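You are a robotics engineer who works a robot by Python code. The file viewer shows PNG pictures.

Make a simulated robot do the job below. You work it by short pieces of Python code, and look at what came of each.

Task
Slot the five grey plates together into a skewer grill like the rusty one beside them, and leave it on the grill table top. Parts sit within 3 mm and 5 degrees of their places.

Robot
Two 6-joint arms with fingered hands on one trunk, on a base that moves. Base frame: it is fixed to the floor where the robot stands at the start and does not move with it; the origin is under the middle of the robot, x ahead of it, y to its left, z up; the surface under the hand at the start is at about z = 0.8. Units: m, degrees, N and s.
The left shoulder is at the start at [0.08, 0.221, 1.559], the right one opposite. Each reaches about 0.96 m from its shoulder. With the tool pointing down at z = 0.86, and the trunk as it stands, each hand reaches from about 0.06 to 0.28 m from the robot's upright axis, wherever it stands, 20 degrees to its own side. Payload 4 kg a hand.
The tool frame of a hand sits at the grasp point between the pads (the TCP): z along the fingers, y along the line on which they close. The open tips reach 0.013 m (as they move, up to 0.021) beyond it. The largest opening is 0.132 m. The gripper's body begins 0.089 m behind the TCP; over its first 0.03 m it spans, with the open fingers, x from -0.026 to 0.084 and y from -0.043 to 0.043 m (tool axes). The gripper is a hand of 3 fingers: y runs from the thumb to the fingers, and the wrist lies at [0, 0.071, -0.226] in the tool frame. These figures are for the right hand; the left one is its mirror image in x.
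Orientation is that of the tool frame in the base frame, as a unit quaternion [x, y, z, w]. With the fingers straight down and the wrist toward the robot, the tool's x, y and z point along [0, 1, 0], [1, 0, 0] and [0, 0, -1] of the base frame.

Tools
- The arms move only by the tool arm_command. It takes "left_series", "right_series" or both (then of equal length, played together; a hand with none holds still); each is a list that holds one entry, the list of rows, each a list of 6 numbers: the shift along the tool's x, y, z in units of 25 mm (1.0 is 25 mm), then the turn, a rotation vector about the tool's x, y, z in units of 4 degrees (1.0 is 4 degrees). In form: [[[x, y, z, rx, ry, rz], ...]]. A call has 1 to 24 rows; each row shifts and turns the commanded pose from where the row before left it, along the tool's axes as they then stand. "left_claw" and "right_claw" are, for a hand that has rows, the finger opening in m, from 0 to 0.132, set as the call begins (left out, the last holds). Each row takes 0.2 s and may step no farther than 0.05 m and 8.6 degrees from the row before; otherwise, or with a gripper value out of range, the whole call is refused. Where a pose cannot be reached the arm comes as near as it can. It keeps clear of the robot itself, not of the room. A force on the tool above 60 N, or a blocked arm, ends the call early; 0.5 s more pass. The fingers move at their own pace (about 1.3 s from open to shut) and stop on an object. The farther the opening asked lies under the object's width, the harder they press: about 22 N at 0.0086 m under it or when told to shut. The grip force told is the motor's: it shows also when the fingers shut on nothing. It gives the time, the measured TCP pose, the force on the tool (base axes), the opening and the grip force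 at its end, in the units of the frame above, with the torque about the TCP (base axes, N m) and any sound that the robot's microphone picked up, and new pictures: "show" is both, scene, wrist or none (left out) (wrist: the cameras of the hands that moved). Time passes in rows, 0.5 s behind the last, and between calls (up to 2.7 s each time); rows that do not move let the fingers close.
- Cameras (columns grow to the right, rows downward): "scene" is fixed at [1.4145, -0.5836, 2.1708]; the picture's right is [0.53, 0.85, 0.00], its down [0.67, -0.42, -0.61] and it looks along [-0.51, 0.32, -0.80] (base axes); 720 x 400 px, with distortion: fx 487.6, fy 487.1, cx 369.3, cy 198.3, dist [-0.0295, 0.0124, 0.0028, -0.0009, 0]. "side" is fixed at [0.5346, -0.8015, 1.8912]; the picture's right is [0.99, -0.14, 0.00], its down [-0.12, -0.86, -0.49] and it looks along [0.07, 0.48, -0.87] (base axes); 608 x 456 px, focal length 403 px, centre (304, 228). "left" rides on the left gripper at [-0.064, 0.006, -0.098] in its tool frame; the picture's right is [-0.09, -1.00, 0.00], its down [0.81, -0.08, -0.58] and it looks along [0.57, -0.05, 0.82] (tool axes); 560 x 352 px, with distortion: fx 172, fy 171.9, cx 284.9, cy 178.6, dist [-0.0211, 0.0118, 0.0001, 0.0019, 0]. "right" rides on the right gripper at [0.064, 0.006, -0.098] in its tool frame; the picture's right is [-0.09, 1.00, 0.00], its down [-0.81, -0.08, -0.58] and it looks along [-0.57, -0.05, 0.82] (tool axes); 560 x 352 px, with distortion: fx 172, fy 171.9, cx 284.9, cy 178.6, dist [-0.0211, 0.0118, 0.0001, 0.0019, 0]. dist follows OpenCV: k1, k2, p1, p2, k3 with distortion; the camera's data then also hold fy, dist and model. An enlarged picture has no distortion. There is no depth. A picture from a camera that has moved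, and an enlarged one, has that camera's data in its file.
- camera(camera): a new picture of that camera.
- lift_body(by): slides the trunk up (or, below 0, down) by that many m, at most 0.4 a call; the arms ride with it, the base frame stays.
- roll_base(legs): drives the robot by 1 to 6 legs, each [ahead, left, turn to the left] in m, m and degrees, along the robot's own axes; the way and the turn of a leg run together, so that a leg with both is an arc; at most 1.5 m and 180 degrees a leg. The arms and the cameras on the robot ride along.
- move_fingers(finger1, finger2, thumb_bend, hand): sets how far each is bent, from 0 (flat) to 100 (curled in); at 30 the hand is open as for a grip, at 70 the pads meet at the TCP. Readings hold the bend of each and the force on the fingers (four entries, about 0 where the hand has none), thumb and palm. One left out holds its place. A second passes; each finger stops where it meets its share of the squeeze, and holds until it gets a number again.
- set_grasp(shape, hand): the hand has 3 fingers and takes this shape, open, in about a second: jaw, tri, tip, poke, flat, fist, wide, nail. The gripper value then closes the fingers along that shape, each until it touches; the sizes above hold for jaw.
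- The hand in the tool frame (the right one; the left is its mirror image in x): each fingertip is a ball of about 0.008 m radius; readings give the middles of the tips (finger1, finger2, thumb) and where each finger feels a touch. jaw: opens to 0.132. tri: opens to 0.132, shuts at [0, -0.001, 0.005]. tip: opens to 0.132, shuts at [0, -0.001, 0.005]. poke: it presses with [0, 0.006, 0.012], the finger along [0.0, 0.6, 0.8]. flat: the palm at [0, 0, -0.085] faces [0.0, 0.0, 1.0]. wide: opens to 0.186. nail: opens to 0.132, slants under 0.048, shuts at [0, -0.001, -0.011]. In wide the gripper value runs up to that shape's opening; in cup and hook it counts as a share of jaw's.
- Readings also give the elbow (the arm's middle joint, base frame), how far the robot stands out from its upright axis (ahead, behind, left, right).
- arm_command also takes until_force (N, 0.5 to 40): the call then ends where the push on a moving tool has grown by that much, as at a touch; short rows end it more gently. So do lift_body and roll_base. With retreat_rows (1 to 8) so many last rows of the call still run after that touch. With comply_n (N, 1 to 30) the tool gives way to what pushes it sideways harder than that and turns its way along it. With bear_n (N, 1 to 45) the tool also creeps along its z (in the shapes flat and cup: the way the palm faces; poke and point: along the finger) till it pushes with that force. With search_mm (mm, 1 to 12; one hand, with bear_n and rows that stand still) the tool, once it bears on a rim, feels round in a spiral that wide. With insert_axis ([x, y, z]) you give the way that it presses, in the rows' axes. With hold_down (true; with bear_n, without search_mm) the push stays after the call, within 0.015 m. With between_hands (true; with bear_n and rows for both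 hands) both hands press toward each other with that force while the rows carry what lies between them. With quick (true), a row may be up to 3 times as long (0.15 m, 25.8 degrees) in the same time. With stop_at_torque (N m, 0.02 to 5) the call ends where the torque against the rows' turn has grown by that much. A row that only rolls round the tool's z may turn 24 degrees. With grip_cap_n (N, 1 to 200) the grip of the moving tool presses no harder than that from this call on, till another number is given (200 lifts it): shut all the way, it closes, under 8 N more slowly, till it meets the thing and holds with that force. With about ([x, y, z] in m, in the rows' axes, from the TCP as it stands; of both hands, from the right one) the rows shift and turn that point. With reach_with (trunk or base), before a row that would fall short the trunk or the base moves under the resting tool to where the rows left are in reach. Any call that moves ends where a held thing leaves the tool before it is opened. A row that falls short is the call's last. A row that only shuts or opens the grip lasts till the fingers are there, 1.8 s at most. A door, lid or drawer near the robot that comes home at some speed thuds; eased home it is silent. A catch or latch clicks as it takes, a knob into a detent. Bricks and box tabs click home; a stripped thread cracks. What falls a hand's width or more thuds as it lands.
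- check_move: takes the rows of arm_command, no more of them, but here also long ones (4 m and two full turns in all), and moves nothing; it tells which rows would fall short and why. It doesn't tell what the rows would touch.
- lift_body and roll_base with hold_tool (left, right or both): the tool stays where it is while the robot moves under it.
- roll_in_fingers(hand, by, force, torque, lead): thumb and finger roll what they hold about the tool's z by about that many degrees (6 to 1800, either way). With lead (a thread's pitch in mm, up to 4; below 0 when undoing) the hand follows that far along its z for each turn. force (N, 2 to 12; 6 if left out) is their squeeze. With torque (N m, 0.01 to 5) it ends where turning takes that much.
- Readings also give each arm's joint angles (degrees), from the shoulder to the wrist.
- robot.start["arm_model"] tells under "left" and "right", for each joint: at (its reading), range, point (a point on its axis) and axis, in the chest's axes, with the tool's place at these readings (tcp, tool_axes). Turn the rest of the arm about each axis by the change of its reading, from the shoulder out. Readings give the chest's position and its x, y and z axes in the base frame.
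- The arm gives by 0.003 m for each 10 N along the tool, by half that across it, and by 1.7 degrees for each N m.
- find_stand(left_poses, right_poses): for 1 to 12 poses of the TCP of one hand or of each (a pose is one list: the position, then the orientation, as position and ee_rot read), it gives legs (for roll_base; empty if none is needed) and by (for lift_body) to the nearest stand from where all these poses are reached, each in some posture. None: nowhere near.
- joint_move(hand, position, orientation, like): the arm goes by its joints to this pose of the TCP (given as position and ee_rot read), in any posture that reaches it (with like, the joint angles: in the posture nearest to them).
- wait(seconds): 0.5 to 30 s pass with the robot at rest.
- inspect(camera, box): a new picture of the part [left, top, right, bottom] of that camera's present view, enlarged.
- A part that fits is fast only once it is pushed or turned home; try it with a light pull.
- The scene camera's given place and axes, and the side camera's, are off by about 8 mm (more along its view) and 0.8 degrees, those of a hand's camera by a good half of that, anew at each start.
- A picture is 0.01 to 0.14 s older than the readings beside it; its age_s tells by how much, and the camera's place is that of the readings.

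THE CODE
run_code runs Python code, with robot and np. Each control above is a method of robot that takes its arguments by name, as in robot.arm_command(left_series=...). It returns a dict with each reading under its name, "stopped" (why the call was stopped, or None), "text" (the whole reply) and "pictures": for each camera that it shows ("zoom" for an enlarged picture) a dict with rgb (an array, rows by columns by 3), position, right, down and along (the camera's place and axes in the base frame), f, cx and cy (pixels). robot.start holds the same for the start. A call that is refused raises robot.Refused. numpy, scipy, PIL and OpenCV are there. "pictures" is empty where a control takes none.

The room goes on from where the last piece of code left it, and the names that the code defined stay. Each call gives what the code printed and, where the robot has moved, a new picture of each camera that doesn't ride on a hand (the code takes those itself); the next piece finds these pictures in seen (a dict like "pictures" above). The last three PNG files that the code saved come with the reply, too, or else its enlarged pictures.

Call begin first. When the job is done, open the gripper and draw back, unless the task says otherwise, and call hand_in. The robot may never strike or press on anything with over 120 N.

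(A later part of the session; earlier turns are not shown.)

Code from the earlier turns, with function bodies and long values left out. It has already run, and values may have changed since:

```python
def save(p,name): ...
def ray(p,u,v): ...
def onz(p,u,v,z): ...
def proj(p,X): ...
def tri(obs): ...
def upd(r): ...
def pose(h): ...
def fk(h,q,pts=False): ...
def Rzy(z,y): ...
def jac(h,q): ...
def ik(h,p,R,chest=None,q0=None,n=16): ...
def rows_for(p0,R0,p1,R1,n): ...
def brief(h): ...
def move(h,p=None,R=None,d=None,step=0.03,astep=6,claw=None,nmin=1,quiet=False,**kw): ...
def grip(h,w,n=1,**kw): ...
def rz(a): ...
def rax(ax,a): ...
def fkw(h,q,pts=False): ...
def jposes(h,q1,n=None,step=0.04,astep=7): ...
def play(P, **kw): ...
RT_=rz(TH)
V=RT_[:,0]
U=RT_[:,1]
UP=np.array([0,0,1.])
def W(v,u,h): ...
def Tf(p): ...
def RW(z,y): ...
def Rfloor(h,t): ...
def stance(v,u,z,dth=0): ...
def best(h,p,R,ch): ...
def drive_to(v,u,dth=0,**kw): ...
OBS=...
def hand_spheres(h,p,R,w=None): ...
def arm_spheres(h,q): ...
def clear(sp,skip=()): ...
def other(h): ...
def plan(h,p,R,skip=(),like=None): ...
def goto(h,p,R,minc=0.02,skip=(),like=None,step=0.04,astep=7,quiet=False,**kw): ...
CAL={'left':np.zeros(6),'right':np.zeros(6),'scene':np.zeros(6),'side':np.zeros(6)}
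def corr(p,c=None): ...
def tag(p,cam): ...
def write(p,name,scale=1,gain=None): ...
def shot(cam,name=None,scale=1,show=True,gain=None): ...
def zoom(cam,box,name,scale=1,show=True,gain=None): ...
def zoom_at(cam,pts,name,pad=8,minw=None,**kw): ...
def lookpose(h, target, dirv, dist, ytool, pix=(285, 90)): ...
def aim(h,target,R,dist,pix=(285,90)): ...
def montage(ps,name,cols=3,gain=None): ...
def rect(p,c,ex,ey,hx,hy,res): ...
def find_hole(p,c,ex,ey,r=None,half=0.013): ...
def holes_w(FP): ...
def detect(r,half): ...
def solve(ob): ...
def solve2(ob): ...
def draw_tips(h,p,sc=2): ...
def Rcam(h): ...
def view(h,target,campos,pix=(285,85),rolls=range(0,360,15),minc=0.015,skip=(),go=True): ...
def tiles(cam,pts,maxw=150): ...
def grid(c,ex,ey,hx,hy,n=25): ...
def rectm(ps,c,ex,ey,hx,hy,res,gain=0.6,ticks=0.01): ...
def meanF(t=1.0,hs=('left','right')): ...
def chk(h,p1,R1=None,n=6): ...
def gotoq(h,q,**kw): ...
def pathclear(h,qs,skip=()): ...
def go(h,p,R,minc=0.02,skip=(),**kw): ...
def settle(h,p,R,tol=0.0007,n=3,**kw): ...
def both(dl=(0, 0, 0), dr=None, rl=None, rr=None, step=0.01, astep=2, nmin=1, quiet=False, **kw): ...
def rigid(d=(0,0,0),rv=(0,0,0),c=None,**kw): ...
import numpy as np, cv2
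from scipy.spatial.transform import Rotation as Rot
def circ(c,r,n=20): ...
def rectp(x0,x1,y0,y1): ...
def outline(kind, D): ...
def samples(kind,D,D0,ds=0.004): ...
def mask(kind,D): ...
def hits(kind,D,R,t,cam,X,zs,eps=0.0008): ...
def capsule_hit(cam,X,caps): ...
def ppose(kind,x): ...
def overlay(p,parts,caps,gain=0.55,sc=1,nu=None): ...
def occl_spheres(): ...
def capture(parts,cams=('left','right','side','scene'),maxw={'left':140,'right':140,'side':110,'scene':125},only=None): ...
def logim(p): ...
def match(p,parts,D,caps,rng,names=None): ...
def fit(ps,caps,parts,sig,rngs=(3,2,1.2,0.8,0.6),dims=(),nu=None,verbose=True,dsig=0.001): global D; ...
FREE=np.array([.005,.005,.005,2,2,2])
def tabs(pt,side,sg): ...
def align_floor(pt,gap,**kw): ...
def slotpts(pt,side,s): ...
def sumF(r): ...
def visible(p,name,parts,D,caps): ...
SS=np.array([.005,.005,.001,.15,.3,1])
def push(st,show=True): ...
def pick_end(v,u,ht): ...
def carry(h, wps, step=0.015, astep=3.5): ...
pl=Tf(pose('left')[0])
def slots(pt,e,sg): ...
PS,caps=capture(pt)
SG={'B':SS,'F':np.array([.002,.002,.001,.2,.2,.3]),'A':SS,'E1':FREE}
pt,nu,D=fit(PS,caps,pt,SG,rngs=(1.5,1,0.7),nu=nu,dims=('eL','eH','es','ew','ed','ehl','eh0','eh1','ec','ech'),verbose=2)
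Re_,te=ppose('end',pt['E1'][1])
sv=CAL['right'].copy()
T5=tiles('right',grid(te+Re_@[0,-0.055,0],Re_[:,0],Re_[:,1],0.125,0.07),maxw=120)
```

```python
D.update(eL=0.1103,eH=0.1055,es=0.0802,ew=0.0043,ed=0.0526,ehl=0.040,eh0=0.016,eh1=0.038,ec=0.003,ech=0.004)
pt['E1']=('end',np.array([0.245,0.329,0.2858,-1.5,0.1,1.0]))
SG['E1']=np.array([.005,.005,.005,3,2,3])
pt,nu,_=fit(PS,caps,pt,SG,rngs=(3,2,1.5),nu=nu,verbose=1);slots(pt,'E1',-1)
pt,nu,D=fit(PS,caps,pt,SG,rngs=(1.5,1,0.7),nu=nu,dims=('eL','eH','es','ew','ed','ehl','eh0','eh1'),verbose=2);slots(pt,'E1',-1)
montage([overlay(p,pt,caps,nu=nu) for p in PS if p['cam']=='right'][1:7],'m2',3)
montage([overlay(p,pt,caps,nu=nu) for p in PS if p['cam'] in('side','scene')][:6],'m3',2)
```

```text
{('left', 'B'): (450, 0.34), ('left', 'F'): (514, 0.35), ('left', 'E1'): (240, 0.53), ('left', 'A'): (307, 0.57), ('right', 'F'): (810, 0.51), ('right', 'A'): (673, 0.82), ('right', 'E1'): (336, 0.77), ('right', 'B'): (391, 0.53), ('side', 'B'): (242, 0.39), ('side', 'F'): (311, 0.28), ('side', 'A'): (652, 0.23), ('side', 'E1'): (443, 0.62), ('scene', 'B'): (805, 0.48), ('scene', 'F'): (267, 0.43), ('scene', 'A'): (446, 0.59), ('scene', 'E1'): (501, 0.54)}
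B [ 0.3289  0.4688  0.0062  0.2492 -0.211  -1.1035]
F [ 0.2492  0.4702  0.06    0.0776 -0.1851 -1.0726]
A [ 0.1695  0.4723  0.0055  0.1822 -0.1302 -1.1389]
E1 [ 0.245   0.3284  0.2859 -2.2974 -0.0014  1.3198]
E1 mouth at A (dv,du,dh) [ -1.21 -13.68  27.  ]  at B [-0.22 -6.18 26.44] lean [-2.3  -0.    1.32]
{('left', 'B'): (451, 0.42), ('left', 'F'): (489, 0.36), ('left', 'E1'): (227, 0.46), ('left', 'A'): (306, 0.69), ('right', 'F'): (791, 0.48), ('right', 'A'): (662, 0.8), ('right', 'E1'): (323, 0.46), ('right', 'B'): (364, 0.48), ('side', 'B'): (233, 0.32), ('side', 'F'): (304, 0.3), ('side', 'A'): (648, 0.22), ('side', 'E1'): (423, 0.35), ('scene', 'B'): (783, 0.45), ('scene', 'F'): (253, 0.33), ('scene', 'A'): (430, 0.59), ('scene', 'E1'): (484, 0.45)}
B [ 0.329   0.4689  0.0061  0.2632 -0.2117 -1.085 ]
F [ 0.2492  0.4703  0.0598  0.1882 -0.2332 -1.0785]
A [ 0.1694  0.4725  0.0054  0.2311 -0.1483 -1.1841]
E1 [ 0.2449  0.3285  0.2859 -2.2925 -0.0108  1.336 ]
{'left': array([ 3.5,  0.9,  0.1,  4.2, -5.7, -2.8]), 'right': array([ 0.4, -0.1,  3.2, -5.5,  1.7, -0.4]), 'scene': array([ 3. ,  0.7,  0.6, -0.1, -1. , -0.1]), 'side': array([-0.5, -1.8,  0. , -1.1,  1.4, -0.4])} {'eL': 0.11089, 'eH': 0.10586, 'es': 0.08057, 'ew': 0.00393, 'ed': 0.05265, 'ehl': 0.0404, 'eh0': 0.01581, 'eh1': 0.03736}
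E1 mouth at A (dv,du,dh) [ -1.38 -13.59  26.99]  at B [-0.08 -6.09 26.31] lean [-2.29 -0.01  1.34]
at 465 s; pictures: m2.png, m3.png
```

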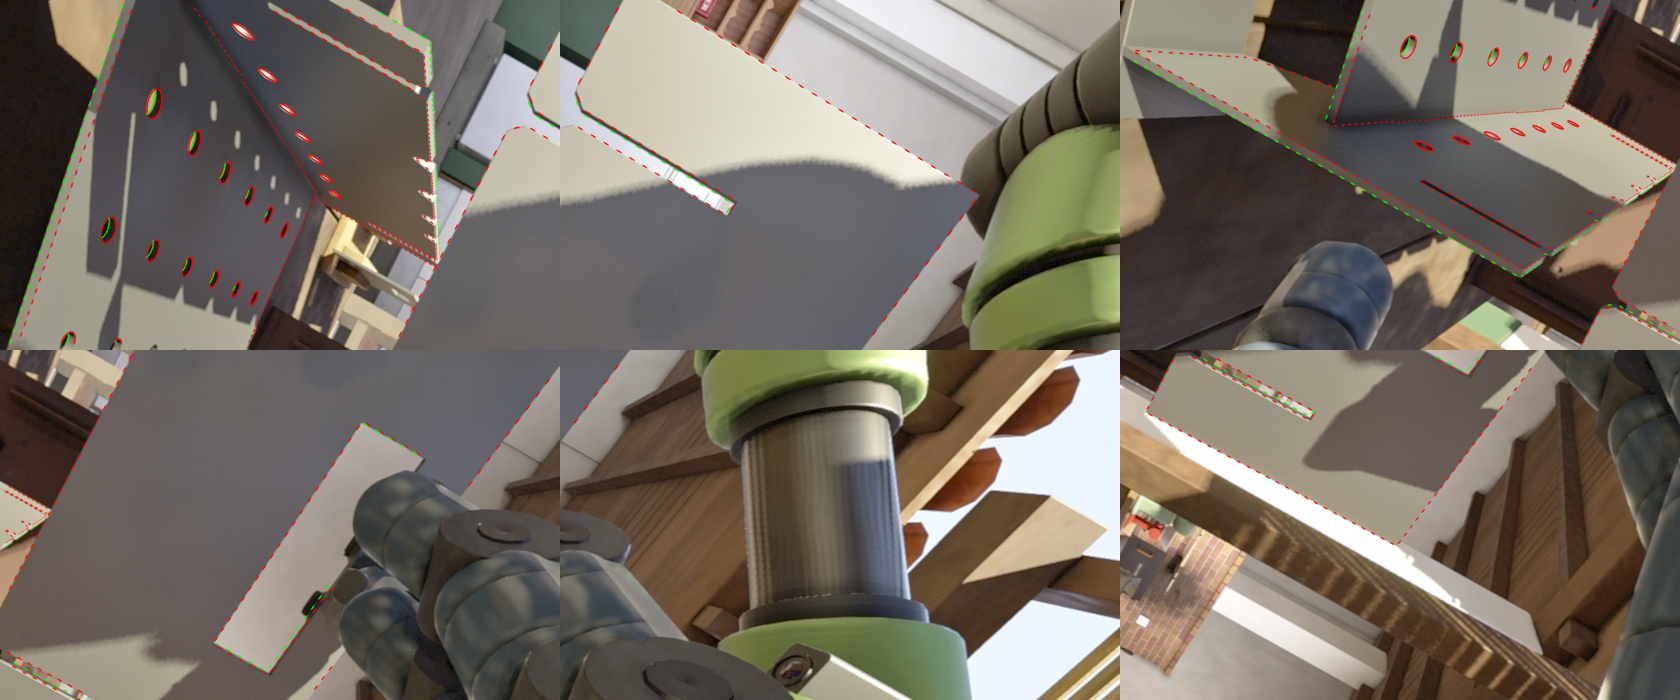

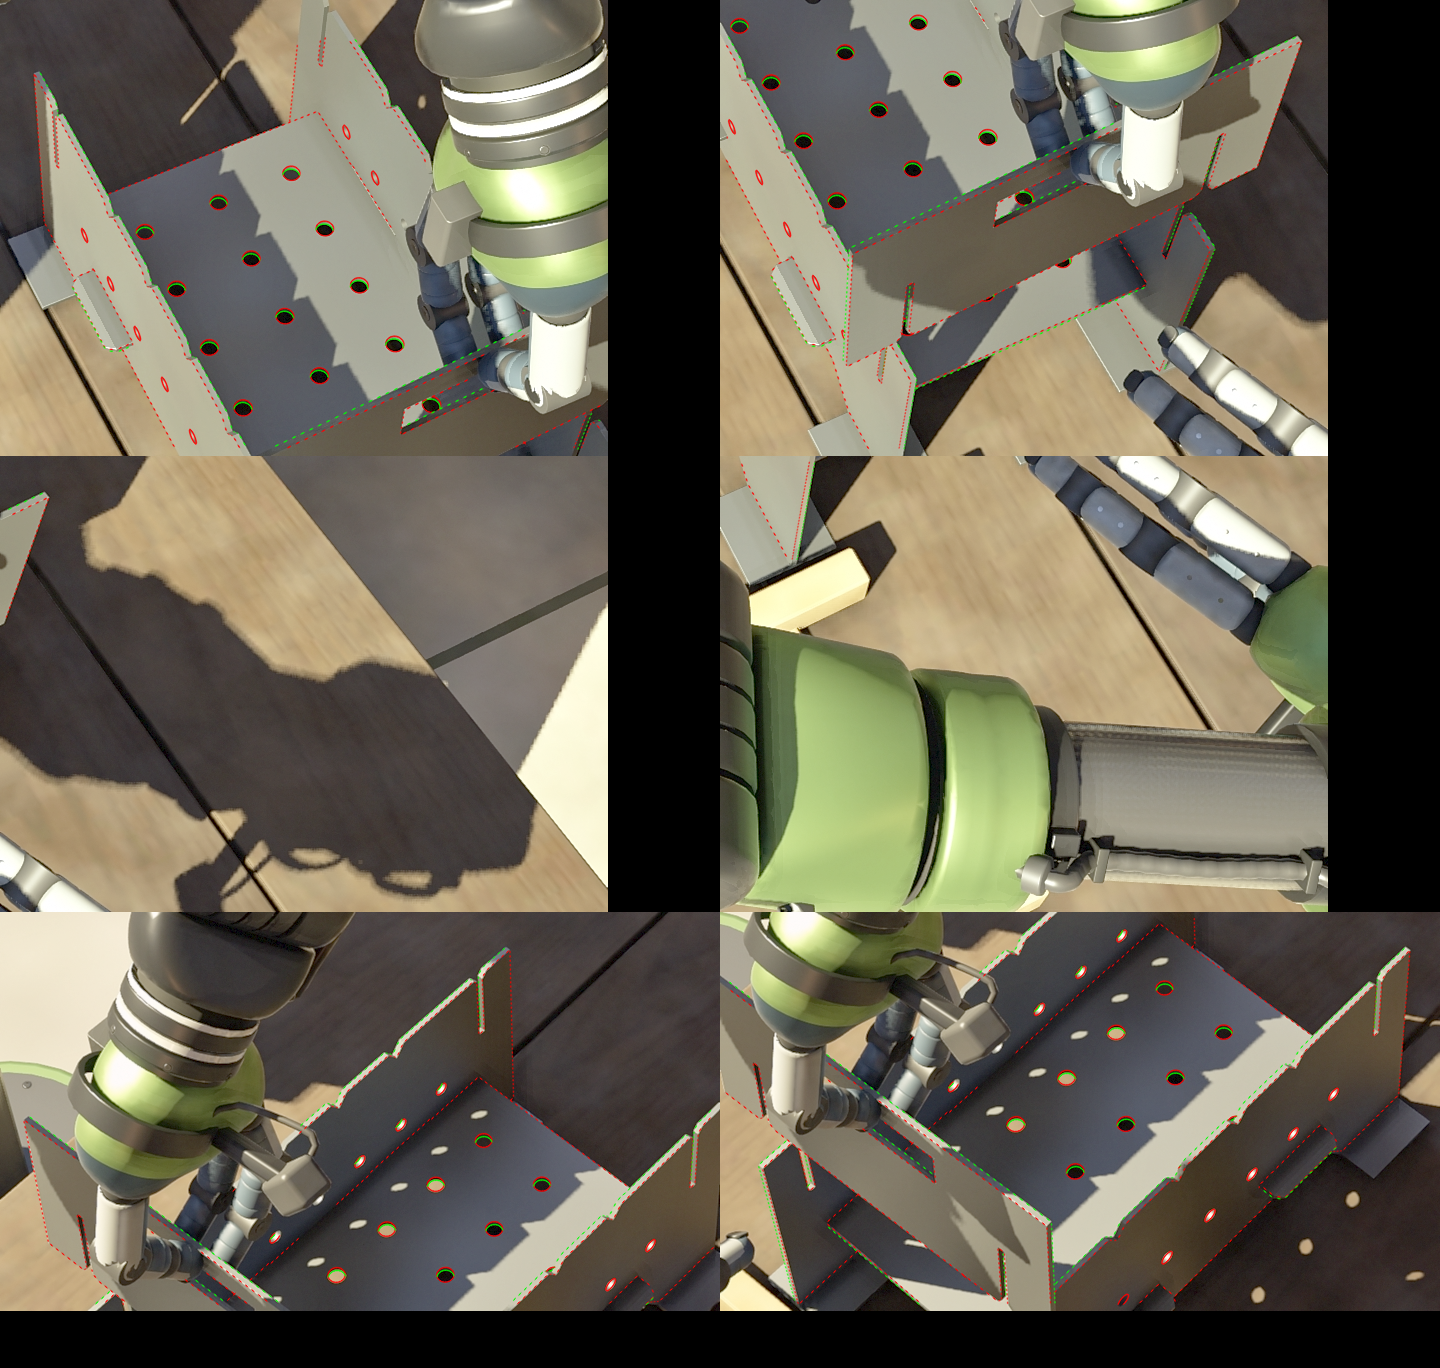

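```python
def align_end(pt,e,sg,gap,rot=True,**kw):
    tops=[]
    for side in('A','B'):
        Rs_,ts=ppose('side',pt[side][1]);tops.append(ts+Rs_@[sg*D['ts'],D['H'],0])
    ex=(tops[1]-tops[0])/np.linalg.norm(tops[1]-tops[0]);up=(ppose('side',pt['A'][1])[0][:,1]+ppose('side',pt['B'][1])[0][:,1]);up-=ex*(up@ex);up/=np.linalg.norm(up)
    Rt=np.stack([ex,up,np.cross(ex,up)],1);mt=(tops[0]+tops[1])/2+up*gap
    Re_,te=ppose('end',pt[e][1]);m0=te+Re_@[0,-D['eH'],0];Rw=Rt@Re_.T if rot else np.eye(3)
    p0,R0=pose('left');p1=mt+Rw@(p0-m0);print('shift',(p1-p0)@RT_*1000,'rot',np.degrees(Rot.from_matrix(Rw).as_rotvec())@RT_)
    move('left',p1,Rw@R0,quiet=True,nmin=3,astep=1,**kw)
    x=pt[e][1].copy();x[:3]=Tf(mt+Rw@(te-m0));x[3:]+=np.degrees(Rot.from_matrix(Rw).as_rotvec())@RT_
    return pt|{e:('end',x)}
pt=align_end(pt,'E1',-1,0.005,step=0.004,until_force=2);meanF(hs=['left'])
PS,caps=capture(pt)
pt,nu,_=fit(PS,caps,pt,SG,rngs=(3,2,1.2,0.7),nu=nu,verbose=2);slots(pt,'E1',-1)
def mouth(pt,side,sg):
    R,t=ppose('side',pt[side][1]);return [t+R@[sg*D['ts']+a,D['H']+b,c] for a in(-.01,.01) for b in(-.015,.015) for c in(-.01,.01)]
montage([zoom_at(c,mouth(pt,s,-1),'_',show=False,pad=3) for c in('right','left') for s in 'AB'],'m',2,gain=0.6)
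```

```text
shift [  0.811    5.373  -21.3806] rot [ 2.5405 -0.2315 -2.6576]
left meanF(vuh) [ 0.03 -0.14 -4.95] T [ 0.02 -0.02  0.  ] p [0.2485 0.3358 0.2595] w 0.0 gf 22.5 ff [9.0, 10.3, 0.0, 0.0, 19.5, 0.0] bend [71.0, 71.0, 71.0]
{('left', 'B'): (446, 0.41), ('left', 'F'): (450, 0.35), ('left', 'E1'): (228, 0.7), ('left', 'A'): (213, 0.64), ('right', 'F'): (1160, 0.47), ('right', 'A'): (721, 0.78), ('right', 'E1'): (386, 0.41), ('right', 'B'): (271, 0.41), ('side', 'B'): (231, 0.36), ('side', 'F'): (317, 0.3), ('side', 'A'): (621, 0.22), ('side', 'E1'): (413, 0.25), ('scene', 'B'): (794, 0.43), ('scene', 'F'): (259, 0.46), ('scene', 'A'): (409, 0.57), ('scene', 'E1'): (438, 0.52)}
B [ 0.3286  0.4682  0.0063  0.2927 -0.2053 -1.0792]
F [ 0.2488  0.4696  0.0598  0.2048 -0.2172 -1.0728]
A [ 0.169   0.4718  0.0055  0.2413 -0.1365 -1.1701]
E1 [ 0.2461  0.3335  0.2637  0.0145  0.0068 -1.1619]
{'left': array([ 2.2,  0.2,  0. ,  4.5, -5.5, -1.3]), 'right': array([ 0.3, -0.1,  2.4, -5.2,  1.8,  0.2]), 'scene': array([ 2. ,  0.8, -0.1, -0.1, -0.9, -0.5]), 'side': array([-0.4, -1. , -0.6, -1. ,  1.2, -0.4])} {}
E1 mouth at A (dv,du,dh) [-0.37 -0.11  4.56]  at B [1.09 0.34 3.84] lean [ 0.01  0.01 -1.16]
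at 468 s; pictures: scene, side, m.png
```

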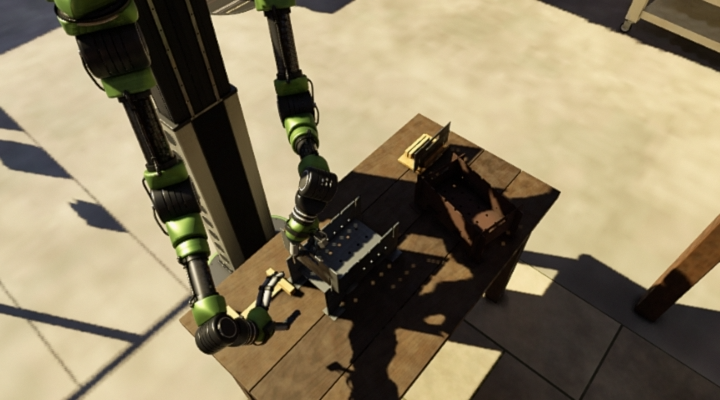

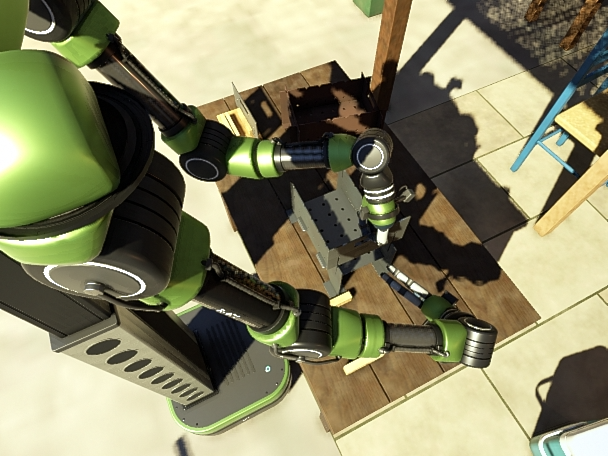

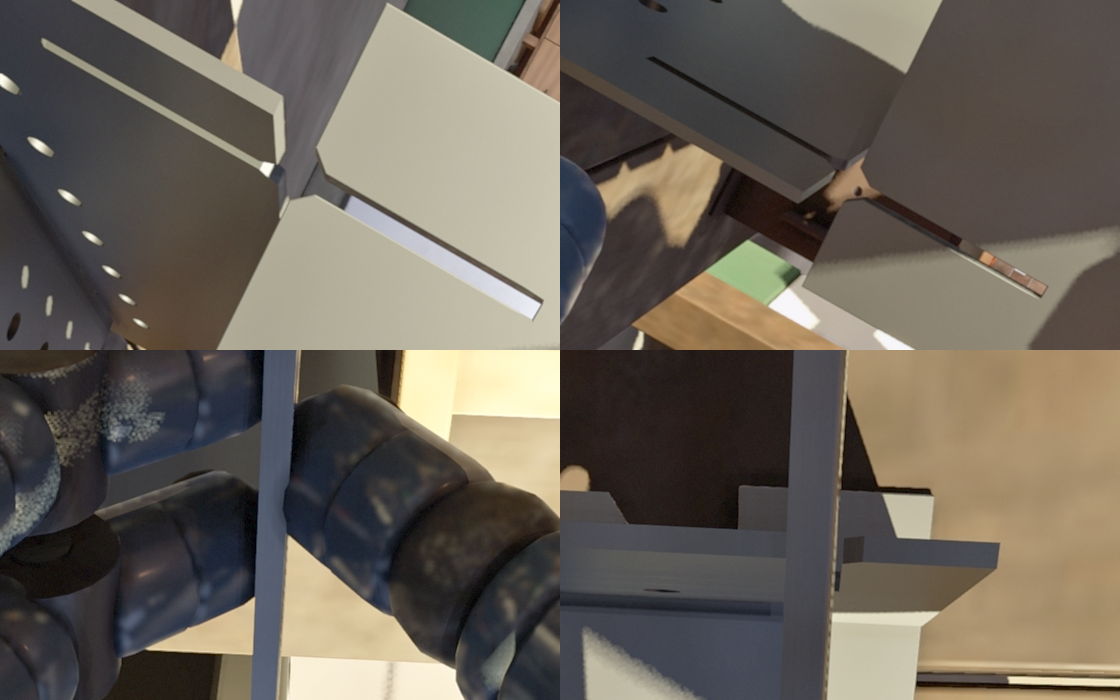

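```python
def descend(steps,stopz=-1.0):
    tot=0;cor=np.zeros(3)
    for st in steps:
        r=move('left',d=-UP*st+RT_@cor,step=0.002,quiet=True,until_force=7);tot+=st
        sp=r['stopped'];r=upd(robot.wait(seconds=0.6));F=np.array(r['left_mean force'])@RT_
        print(round(tot*1000),Tf(r['left_position']),np.round(F,1),np.round(np.array(r['left_ft_torque'])@RT_,2))
        cor=np.array([np.clip(F[0]*0.00015,-.0006,.0006) if abs(F[0])>0.7 else 0,np.clip(F[1]*0.0003,-.0008,.0008) if abs(F[1])>0.7 else 0,0])
        if sp or F[2]>stopz: return False
    return True
move('left',d=-0.0003*V,quiet=True)
ok=descend([0.004,0.003,0.003,0.004,0.006,0.01,0.01],stopz=1.0)
montage([zoom_at(c,mouth(pt,s,-1),'_',show=False,pad=12) for c in('right',) for s in 'AB'],'m',2,gain=0.6)
```

```text
4 [0.2443 0.3363 0.2539] [ 0.4 -0.1 -4.8] [ 0.01 -0.04 -0.01]
7 [0.2462 0.3376 0.2508] [-0.2 -0.  -4.8] [ 0.03 -0.01  0.01]
10 [0.2463 0.3366 0.2494] [ 0.1  0.1 -4.9] [-0.02  0.01 -0.03]
14 [0.2451 0.3364 0.2447] [-0.3  0.3 -4.9] [ 0.02 -0.03  0.02]
20 [0.2466 0.3377 0.2383] [ 0.2  0.1 -4.8] [-0.04 -0.03 -0.02]
30 [0.2458 0.3369 0.2282] [ 0.2  0.3 -5. ] [0.02 0.02 0.  ]
40 [0.2467 0.3364 0.2181] [-0.1  0.4 -4.9] [ 0.04 -0.02 -0.01]
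at 481 s; pictures: scene, side, m.png
```

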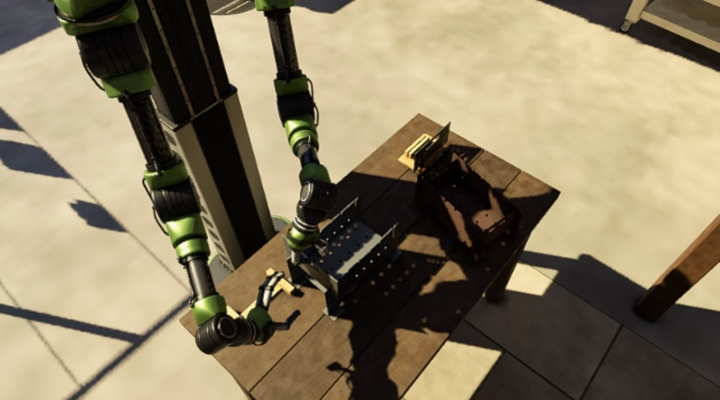

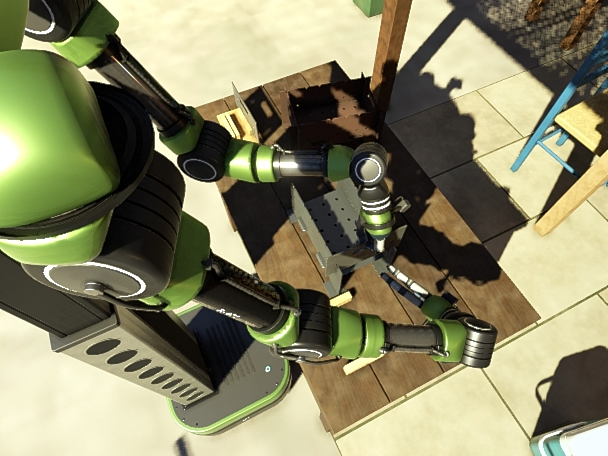

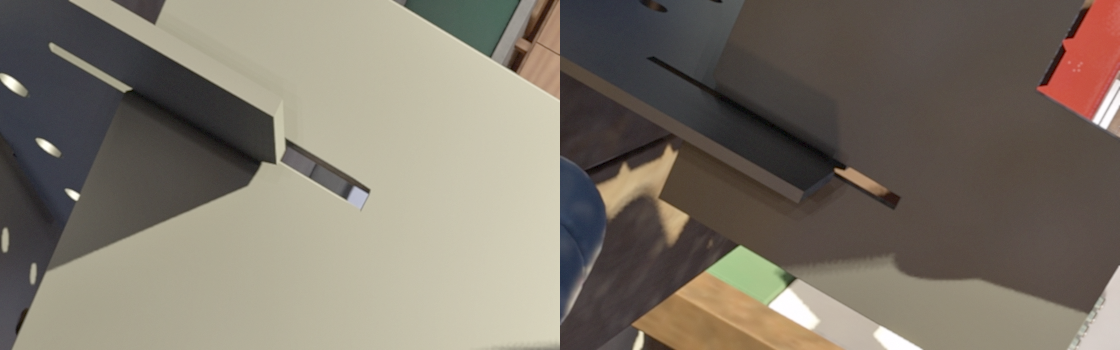

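```python
move('right',d=-0.025*U,quiet=True)
ok=descend([0.01,0.004,0.003,0.003,0.004,0.006,0.01,0.01,0.008,0.006,0.003,0.002,0.002,0.001,0.001,0.001],stopz=1.5)
montage([zoom_at(c,mouth(pt,s,-1),'_',show=False,pad=12) for c in('right','scene') for s in 'AB'],'m',2,gain=0.6)
```

```text
10 [0.2448 0.336  0.2084] [ 0.6 -0.4 -4.3] [-0.01 -0.02  0.03]
14 [0.2456 0.337  0.2051] [ 0.4 -0.4 -4.3] [-0.01 -0.01  0.07]
17 [0.2439 0.3358 0.2001] [ 1.5 -0.2 -3.8] [ 0.02 -0.03  0.01]
20 [0.2459 0.335  0.2006] [ 0.1  0.9 -0.1] [ 0.02 -0.01  0.04]
24 [0.2452 0.337  0.1975] [1.2 0.3 4.4] [0.01 0.01 0.01]
at 490 s; pictures: scene, side, m.png
```

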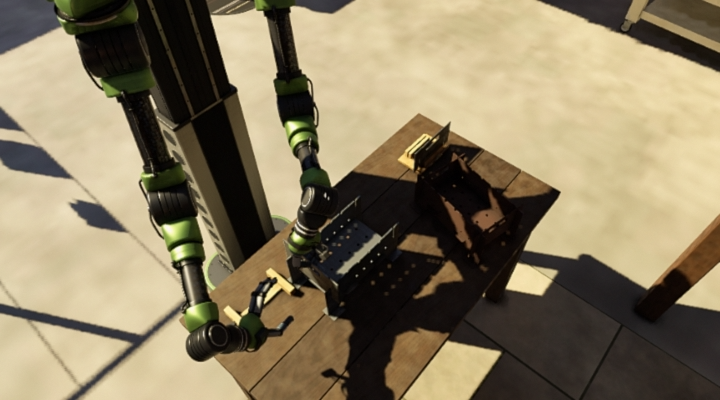

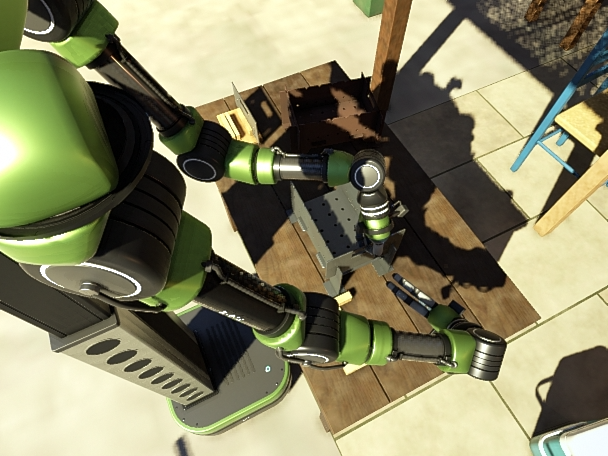

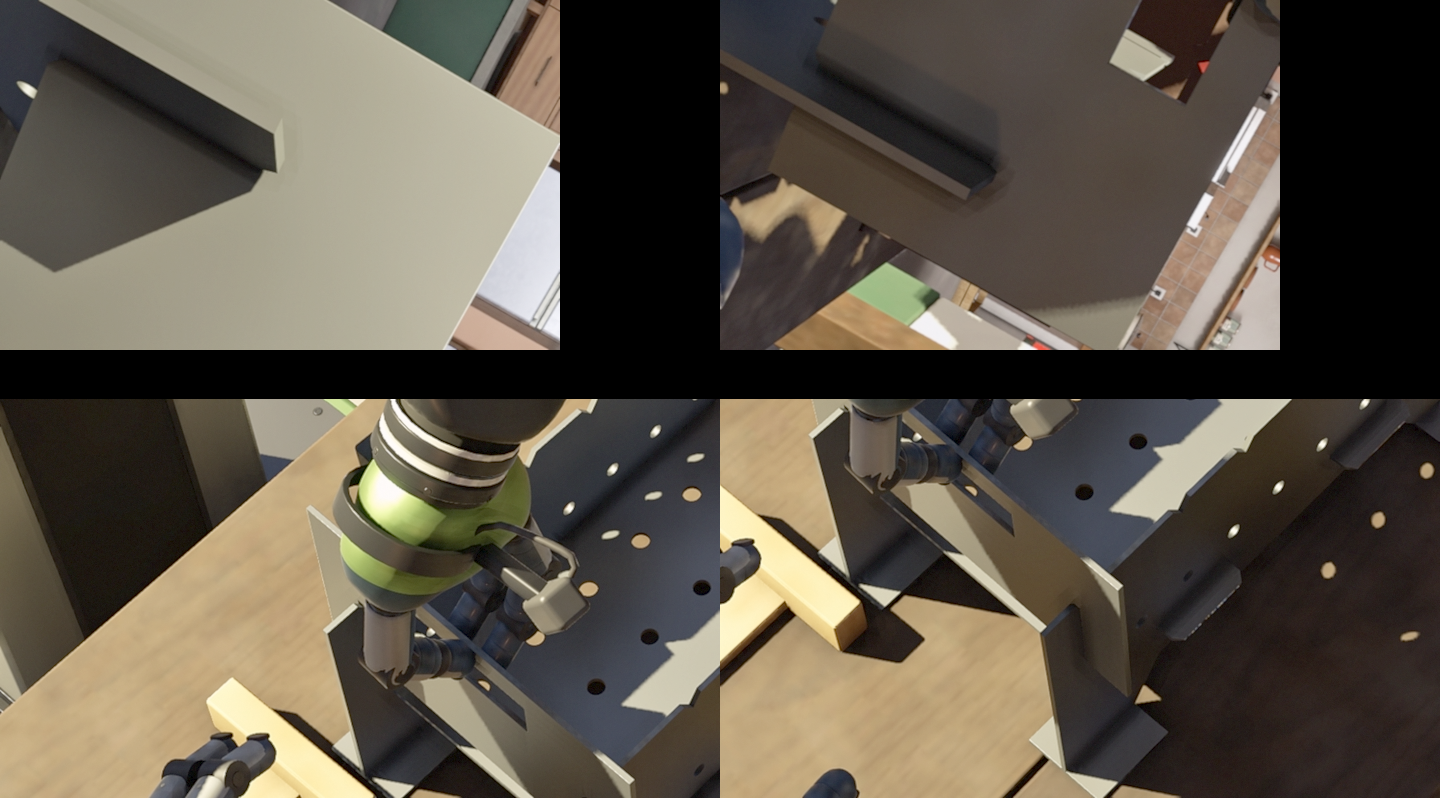

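```python
pt['E1'][1][2]=Tf(pose('left')[0])[2]+0.0048
PS,caps=capture(pt)
pt,nu,_=fit(PS,caps,pt,SG,rngs=(3,2,1.2,0.7),nu=nu,verbose=2);slots(pt,'E1',-1);tabs(pt,'B',1);tabs(pt,'A',-1)
def low(pt,side,sg,dh):
    R,t=ppose('side',pt[side][1]);return [t+R@[sg*D['ts']+a,D['H']+dh+b,c] for a in(-.01,.01) for b in(-.015,.015) for c in(-.01,.01)]
montage([zoom_at(c,low(pt,s,-1,-0.053),'_',show=False,pad=3) for c in('right','side') for s in 'AB'],'m',2,gain=0.5)
```

```text
{('left', 'B'): (446, 0.25), ('left', 'F'): (613, 0.36), ('left', 'E1'): (219, 0.75), ('left', 'A'): (272, 0.56), ('right', 'F'): (553, 0.55), ('right', 'A'): (193, 0.5), ('right', 'E1'): (256, 0.36), ('right', 'B'): (147, 0.5), ('side', 'B'): (127, 0.16), ('side', 'F'): (221, 0.26), ('side', 'A'): (560, 0.18), ('side', 'E1'): (401, 0.37), ('scene', 'B'): (778, 0.42), ('scene', 'F'): (258, 0.39), ('scene', 'A'): (360, 0.59), ('scene', 'E1'): (337, 0.37)}
B [ 0.3287  0.4694  0.0063  0.258  -0.1687 -1.1017]
F [ 0.2489  0.4709  0.0599  0.1896 -0.1988 -1.0784]
A [ 0.1691  0.473   0.0055  0.2173 -0.1617 -1.2042]
E1 [ 0.2451  0.3348  0.2034 -0.7084 -0.1734 -1.8153]
{'left': array([ 2.3,  0.2,  0.2,  2.7, -5.5, -2.6]), 'right': array([ 0.6,  0.1,  1.8, -2.9,  3.7, -2. ]), 'scene': array([ 1.6,  1. ,  1.1,  0.3, -0.1,  0.1]), 'side': array([-0.3, -1.3,  0.1, -0.4,  0.8, -0.5])} {}
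E1 mouth at A (dv,du,dh) [ -1.17  -0.85 -56.12]  at B [  0.13  -2.17 -56.31] lean [-0.71 -0.17 -1.82]
B right tab (du,dh,gap) [  0.24  -0.55 -17.6 ]  left tab [  0.24  -0.71 -17.54]
A right tab (du,dh,gap) [ -0.52  -0.39 -17.17]  left tab [ -0.52  -0.46 -17.46]
at 490 s; pictures: m.png
```

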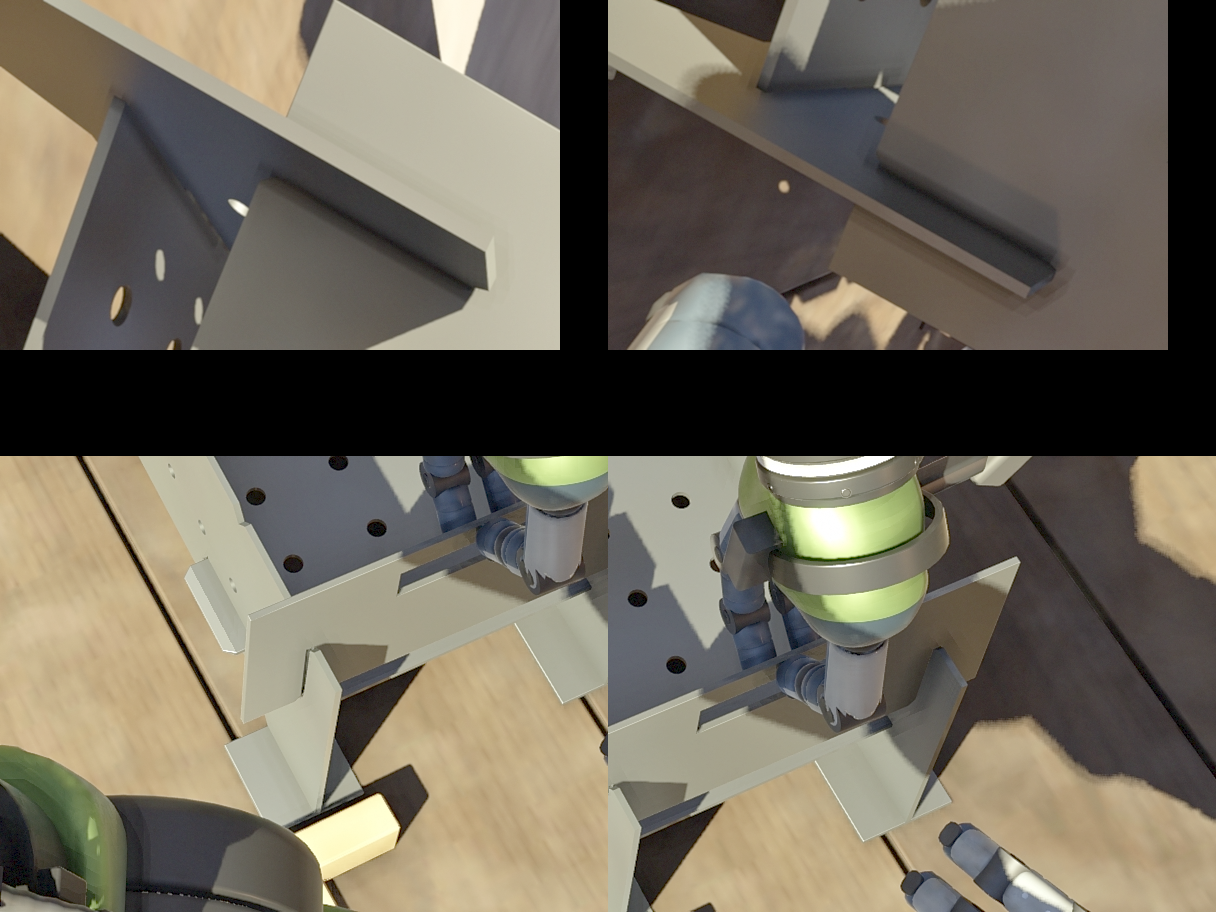

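```python
move('left',d=0.004*UP,quiet=True,nmin=3);pt['E1'][1][2]+=0.002
PS,caps=capture(pt)
pt,nu,_=fit(PS,caps,pt,SG,rngs=(2,1.2,0.7),nu=nu,verbose=1);slots(pt,'E1',-1)
pt=align_end(pt,'E1',-1,-0.0535,step=0.002);meanF(hs=['left'])
PS,caps=capture(pt)
pt,nu,_=fit(PS,caps,pt,SG,rngs=(2,1.2,0.7),nu=nu,verbose=1);slots(pt,'E1',-1)
ok=descend([0.002,0.002,0.002,0.002,0.002],stopz=3)
shot('right',gain=0.6);
```

```text
{('left', 'B'): (452, 0.28), ('left', 'F'): (616, 0.36), ('left', 'E1'): (221, 0.73), ('left', 'A'): (286, 0.58), ('right', 'F'): (553, 0.58), ('right', 'A'): (182, 0.51), ('right', 'E1'): (257, 0.31), ('right', 'B'): (147, 0.47), ('side', 'B'): (122, 0.2), ('side', 'F'): (221, 0.25), ('side', 'A'): (558, 0.19), ('side', 'E1'): (403, 0.37), ('scene', 'B'): (794, 0.42), ('scene', 'F'): (254, 0.36), ('scene', 'A'): (357, 0.6), ('scene', 'E1'): (335, 0.33)}
B [ 0.3285  0.4695  0.0062  0.2443 -0.191  -1.0987]
F [ 0.2487  0.4711  0.0598  0.1878 -0.1861 -1.0853]
A [ 0.1689  0.4733  0.0055  0.2169 -0.1443 -1.2151]
E1 [ 0.2448  0.3351  0.2034 -0.7665 -0.1316 -1.8077]
E1 mouth at A (dv,du,dh) [ -1.22  -0.88 -56.07]  at B [  0.03  -2.18 -56.35] lean [-0.77 -0.13 -1.81]
shift [ 0.4367 -0.2401  2.761 ] rot [ 0.9945 -0.1283  0.4524]
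left meanF(vuh) [-0.89  0.26 -4.93] T [ 0.02  0.05 -0.01] p [0.2478 0.336  0.2004] w 0.0 gf 22.1 ff [11.0, 10.2, 0.1, 0.0, 21.1, 0.0] bend [71.0, 71.0, 72.0]
{('left', 'B'): (452, 0.26), ('left', 'F'): (734, 0.33), ('left', 'E1'): (189, 0.83), ('left', 'A'): (243, 0.5), ('right', 'F'): (548, 0.54), ('right', 'A'): (202, 0.65), ('right', 'E1'): (261, 0.35), ('right', 'B'): (149, 0.57), ('side', 'B'): (141, 0.32), ('side', 'F'): (219, 0.23), ('side', 'A'): (537, 0.19), ('side', 'E1'): (410, 0.34), ('scene', 'B'): (796, 0.43), ('scene', 'F'): (255, 0.38), ('scene', 'A'): (354, 0.57), ('scene', 'E1'): (329, 0.37)}
B [ 0.3287  0.4694  0.0063  0.2476 -0.177  -1.1044]
F [ 0.2489  0.4709  0.0599  0.1687 -0.1943 -1.0867]
A [ 0.1692  0.4731  0.0056  0.2161 -0.1646 -1.2227]
E1 [ 0.2455  0.3347  0.2047 -0.444   0.2747 -1.7999]
E1 mouth at A (dv,du,dh) [ -1.59  -0.47 -54.26]  at B [ -0.28  -1.76 -55.63] lean [-0.44  0.27 -1.8 ]
2 [0.2468 0.3346 0.1992] [-1.3  0.3 -3.9] [0.01 0.06 0.  ]
4 [0.2473 0.3358 0.1988] [-0.4  0.2 -0.4] [ 0.    0.04 -0.01]
6 [0.2466 0.3364 0.1981] [2.  0.2 3. ] [-0.02  0.02  0.03]
at 497 s; pictures: scene, side, right.png
```

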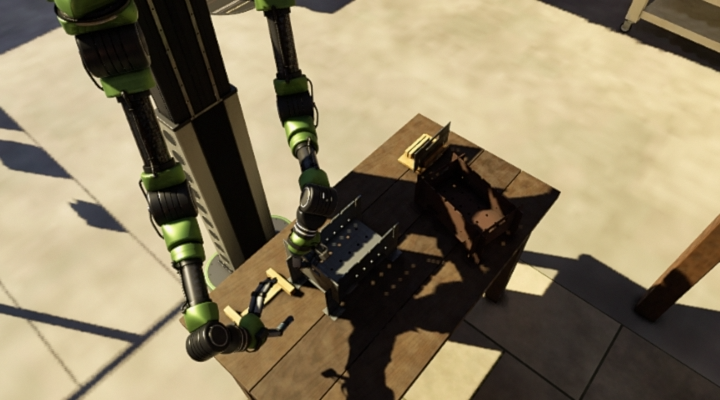

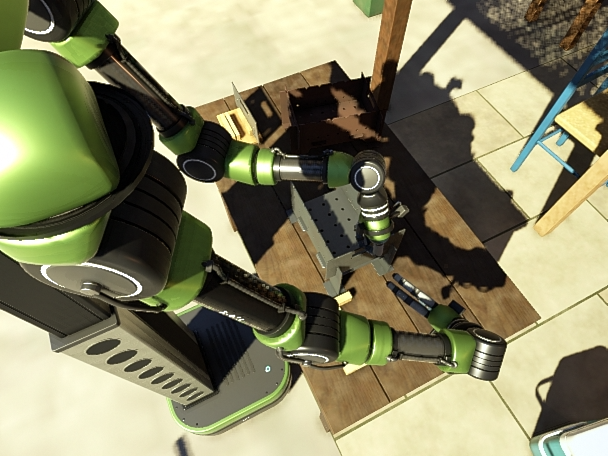

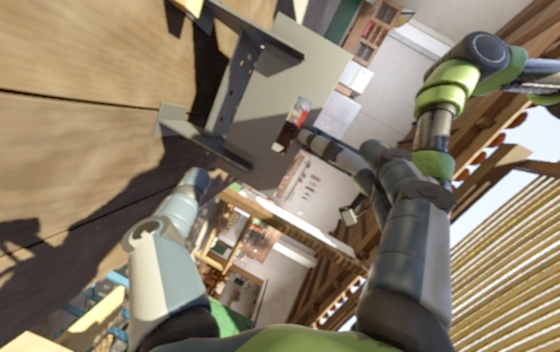

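```python
p0,R0=pose('left');move('left',p0+RT_@[0.0003,0.0006,0],rz(0.6)@R0,nmin=2,quiet=True)
for i in range(8):
    move('left',d=-0.001*UP,nmin=2,quiet=True)
    r=upd(robot.wait(seconds=0.6));F=np.array(r['left_mean force'])@RT_
    print(Tf(r['left_position']),np.round(F,1),np.round(np.array(r['left_ft_torque'])@RT_,2),r['left_fingertips'][0],r['left_finger forces'])
    if F[2]>15 or (F[2]<1 and i>0): break
pt['E1'][1][2]=Tf(pose('left')[0])[2]+0.005
PS,caps=capture(pt)
pt,nu,_=fit(PS,caps,pt,SG,rngs=(3,2,1.2,0.7),nu=nu,verbose=1);slots(pt,'E1',-1);tabs(pt,'B',1);tabs(pt,'A',-1)
shot('right',gain=0.6);
```

```text
[0.247  0.3366 0.1976] [3.3 0.1 3.5] [-0.01  0.03 -0.01] [-0.0119, 0.0056, 0.0047] [11.5, 11.4, 0.0, 0.0, 22.9, 0.1]
[0.2456 0.3371 0.1939] [-0.2  0.1 -5.1] [0.01 0.03 0.02] [-0.0119, 0.0056, 0.0047] [11.1, 10.6, 0.0, 0.1, 21.8, 0.1]
{('left', 'B'): (300, 0.26), ('left', 'F'): (622, 0.39), ('left', 'E1'): (215, 0.68), ('left', 'A'): (338, 0.61), ('right', 'F'): (370, 0.54), ('right', 'A'): (168, 0.68), ('right', 'E1'): (292, 0.47), ('right', 'B'): (142, 0.45), ('side', 'B'): (141, 0.17), ('side', 'F'): (220, 0.2), ('side', 'A'): (538, 0.18), ('side', 'E1'): (385, 0.4), ('scene', 'B'): (803, 0.42), ('scene', 'F'): (245, 0.33), ('scene', 'A'): (345, 0.61), ('scene', 'E1'): (331, 0.35)}
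B [ 0.3287  0.4696  0.0065  0.2396 -0.1996 -1.0332]
F [ 0.2487  0.4711  0.06    0.2039 -0.2016 -1.105 ]
A [ 0.1685  0.4732  0.0057  0.2245 -0.1492 -1.4085]
E1 [ 0.2445  0.3357  0.1983 -0.9156 -0.6696 -1.4152]
E1 mouth at A (dv,du,dh) [  0.22  -1.15 -62.04]  at B [  0.3   -1.39 -60.84] lean [-0.92 -0.67 -1.42]
B right tab (du,dh,gap) [  0.21  -0.59 -17.33]  left tab [  0.21  -0.67 -17.5 ]
A right tab (du,dh,gap) [ -0.44  -0.47 -16.53]  left tab [ -0.44  -0.52 -17.23]
at 500 s; pictures: scene, side, right.png
```

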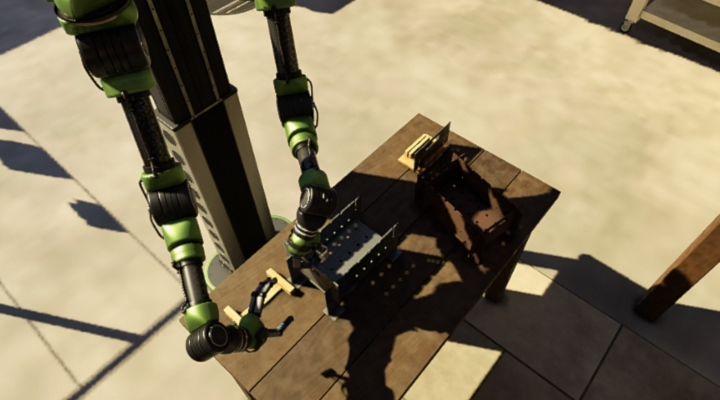

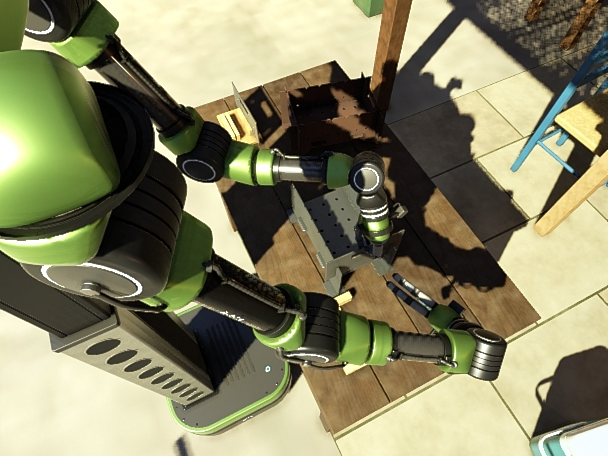

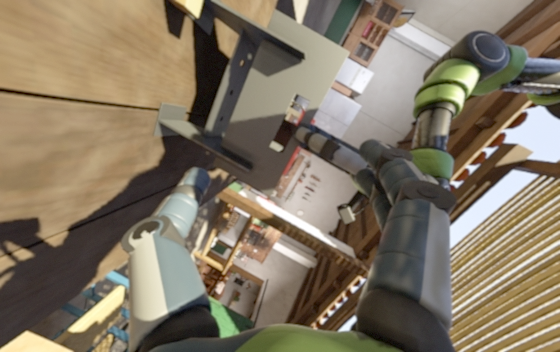

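```python
p0,R0=pose('left');move('left',p0,rax(U,0.4)@R0,nmin=2,quiet=True)
ok=descend([0.004,0.006,0.008,0.008,0.006,0.005,0.003,0.002,0.002,0.001,0.001,0.001,0.001,0.001,0.001],stopz=3)
pt['E1'][1][2]=Tf(pose('left')[0])[2]+0.005;pt['E1'][1][3:5]=0
PS,caps=capture(pt)
pt,nu,_=fit(PS,caps,pt,SG,rngs=(3,2,1.2,0.7),nu=nu,verbose=1);slots(pt,'E1',-1);tabs(pt,'B',1);tabs(pt,'A',-1)
montage([zoom_at(c,mouth(pt,s,-1),'_',show=False,pad=12) for c in('right','scene') for s in 'AB'],'m',2,gain=0.6)
```

```text
4 [0.2465 0.3368 0.1879] [-0.   0.  -4.2] [ 0.    0.04 -0.02]
10 [0.2475 0.3373 0.1833] [-0.6 -0.1 -4.9] [0.   0.01 0.01]
18 [0.2457 0.3371 0.1743] [ 0.1 -0.7 -4.2] [-0.02  0.02  0.  ]
26 [0.2461 0.3364 0.1675] [-0.3 -2.1 -3.6] [0.03 0.   0.01]
32 [0.2466 0.3352 0.1604] [-0.6  0.2 -4.8] [0.03 0.02 0.  ]
37 [0.246  0.3369 0.1544] [ 0.5 -0.6 -4.4] [ 0.   -0.02  0.04]
40 [0.2456 0.335  0.1522] [ 0.2 -0.  -4.8] [ 0.01  0.01 -0.01]
42 [0.2475 0.3367 0.1506] [-0.6  0.1 -4.6] [ 0.    0.01 -0.03]
44 [0.2467 0.3363 0.1487] [-0.6  2.7  0.4] [ 0.02  0.03 -0.03]
45 [0.2467 0.3365 0.1486] [-0.   1.2  1.6] [ 0.05 -0.01  0.  ]
46 [0.2467 0.3368 0.1484] [0.  0.2 4.4] [ 0.01  0.01 -0.02]
{('left', 'B'): (204, 0.35), ('left', 'F'): (473, 0.49), ('left', 'E1'): (192, 0.91), ('left', 'A'): (210, 0.63), ('right', 'F'): (159, 0.38), ('right', 'A'): (254, 0.61), ('right', 'E1'): (118, 0.54), ('right', 'B'): (217, 0.45), ('side', 'B'): (185, 0.17), ('side', 'F'): (174, 0.17), ('side', 'A'): (519, 0.17), ('side', 'E1'): (396, 0.4), ('scene', 'B'): (786, 0.37), ('scene', 'F'): (272, 0.35), ('scene', 'A'): (228, 0.58), ('scene', 'E1'): (302, 0.33)}
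B [ 0.3287  0.4694  0.0063  0.2695 -0.1698 -1.0514]
F [ 0.2487  0.4709  0.0599  0.2052 -0.2769 -1.1269]
A [ 0.1686  0.473   0.0055  0.1844 -0.1667 -1.3946]
E1 [ 0.2454  0.3343  0.1538 -0.1225 -0.1908 -1.302 ]
E1 mouth at A (dv,du,dh) [   0.07   -1.11 -105.85]  at B [   0.28   -1.08 -105.88] lean [-0.12 -0.19 -1.3 ]
B right tab (du,dh,gap) [  0.15  -0.42 -17.34]  left tab [  0.15  -0.57 -17.51]
A right tab (du,dh,gap) [ -0.44  -0.58 -16.64]  left tab [ -0.44  -0.53 -17.25]
at 519 s; pictures: scene, side, m.png
```

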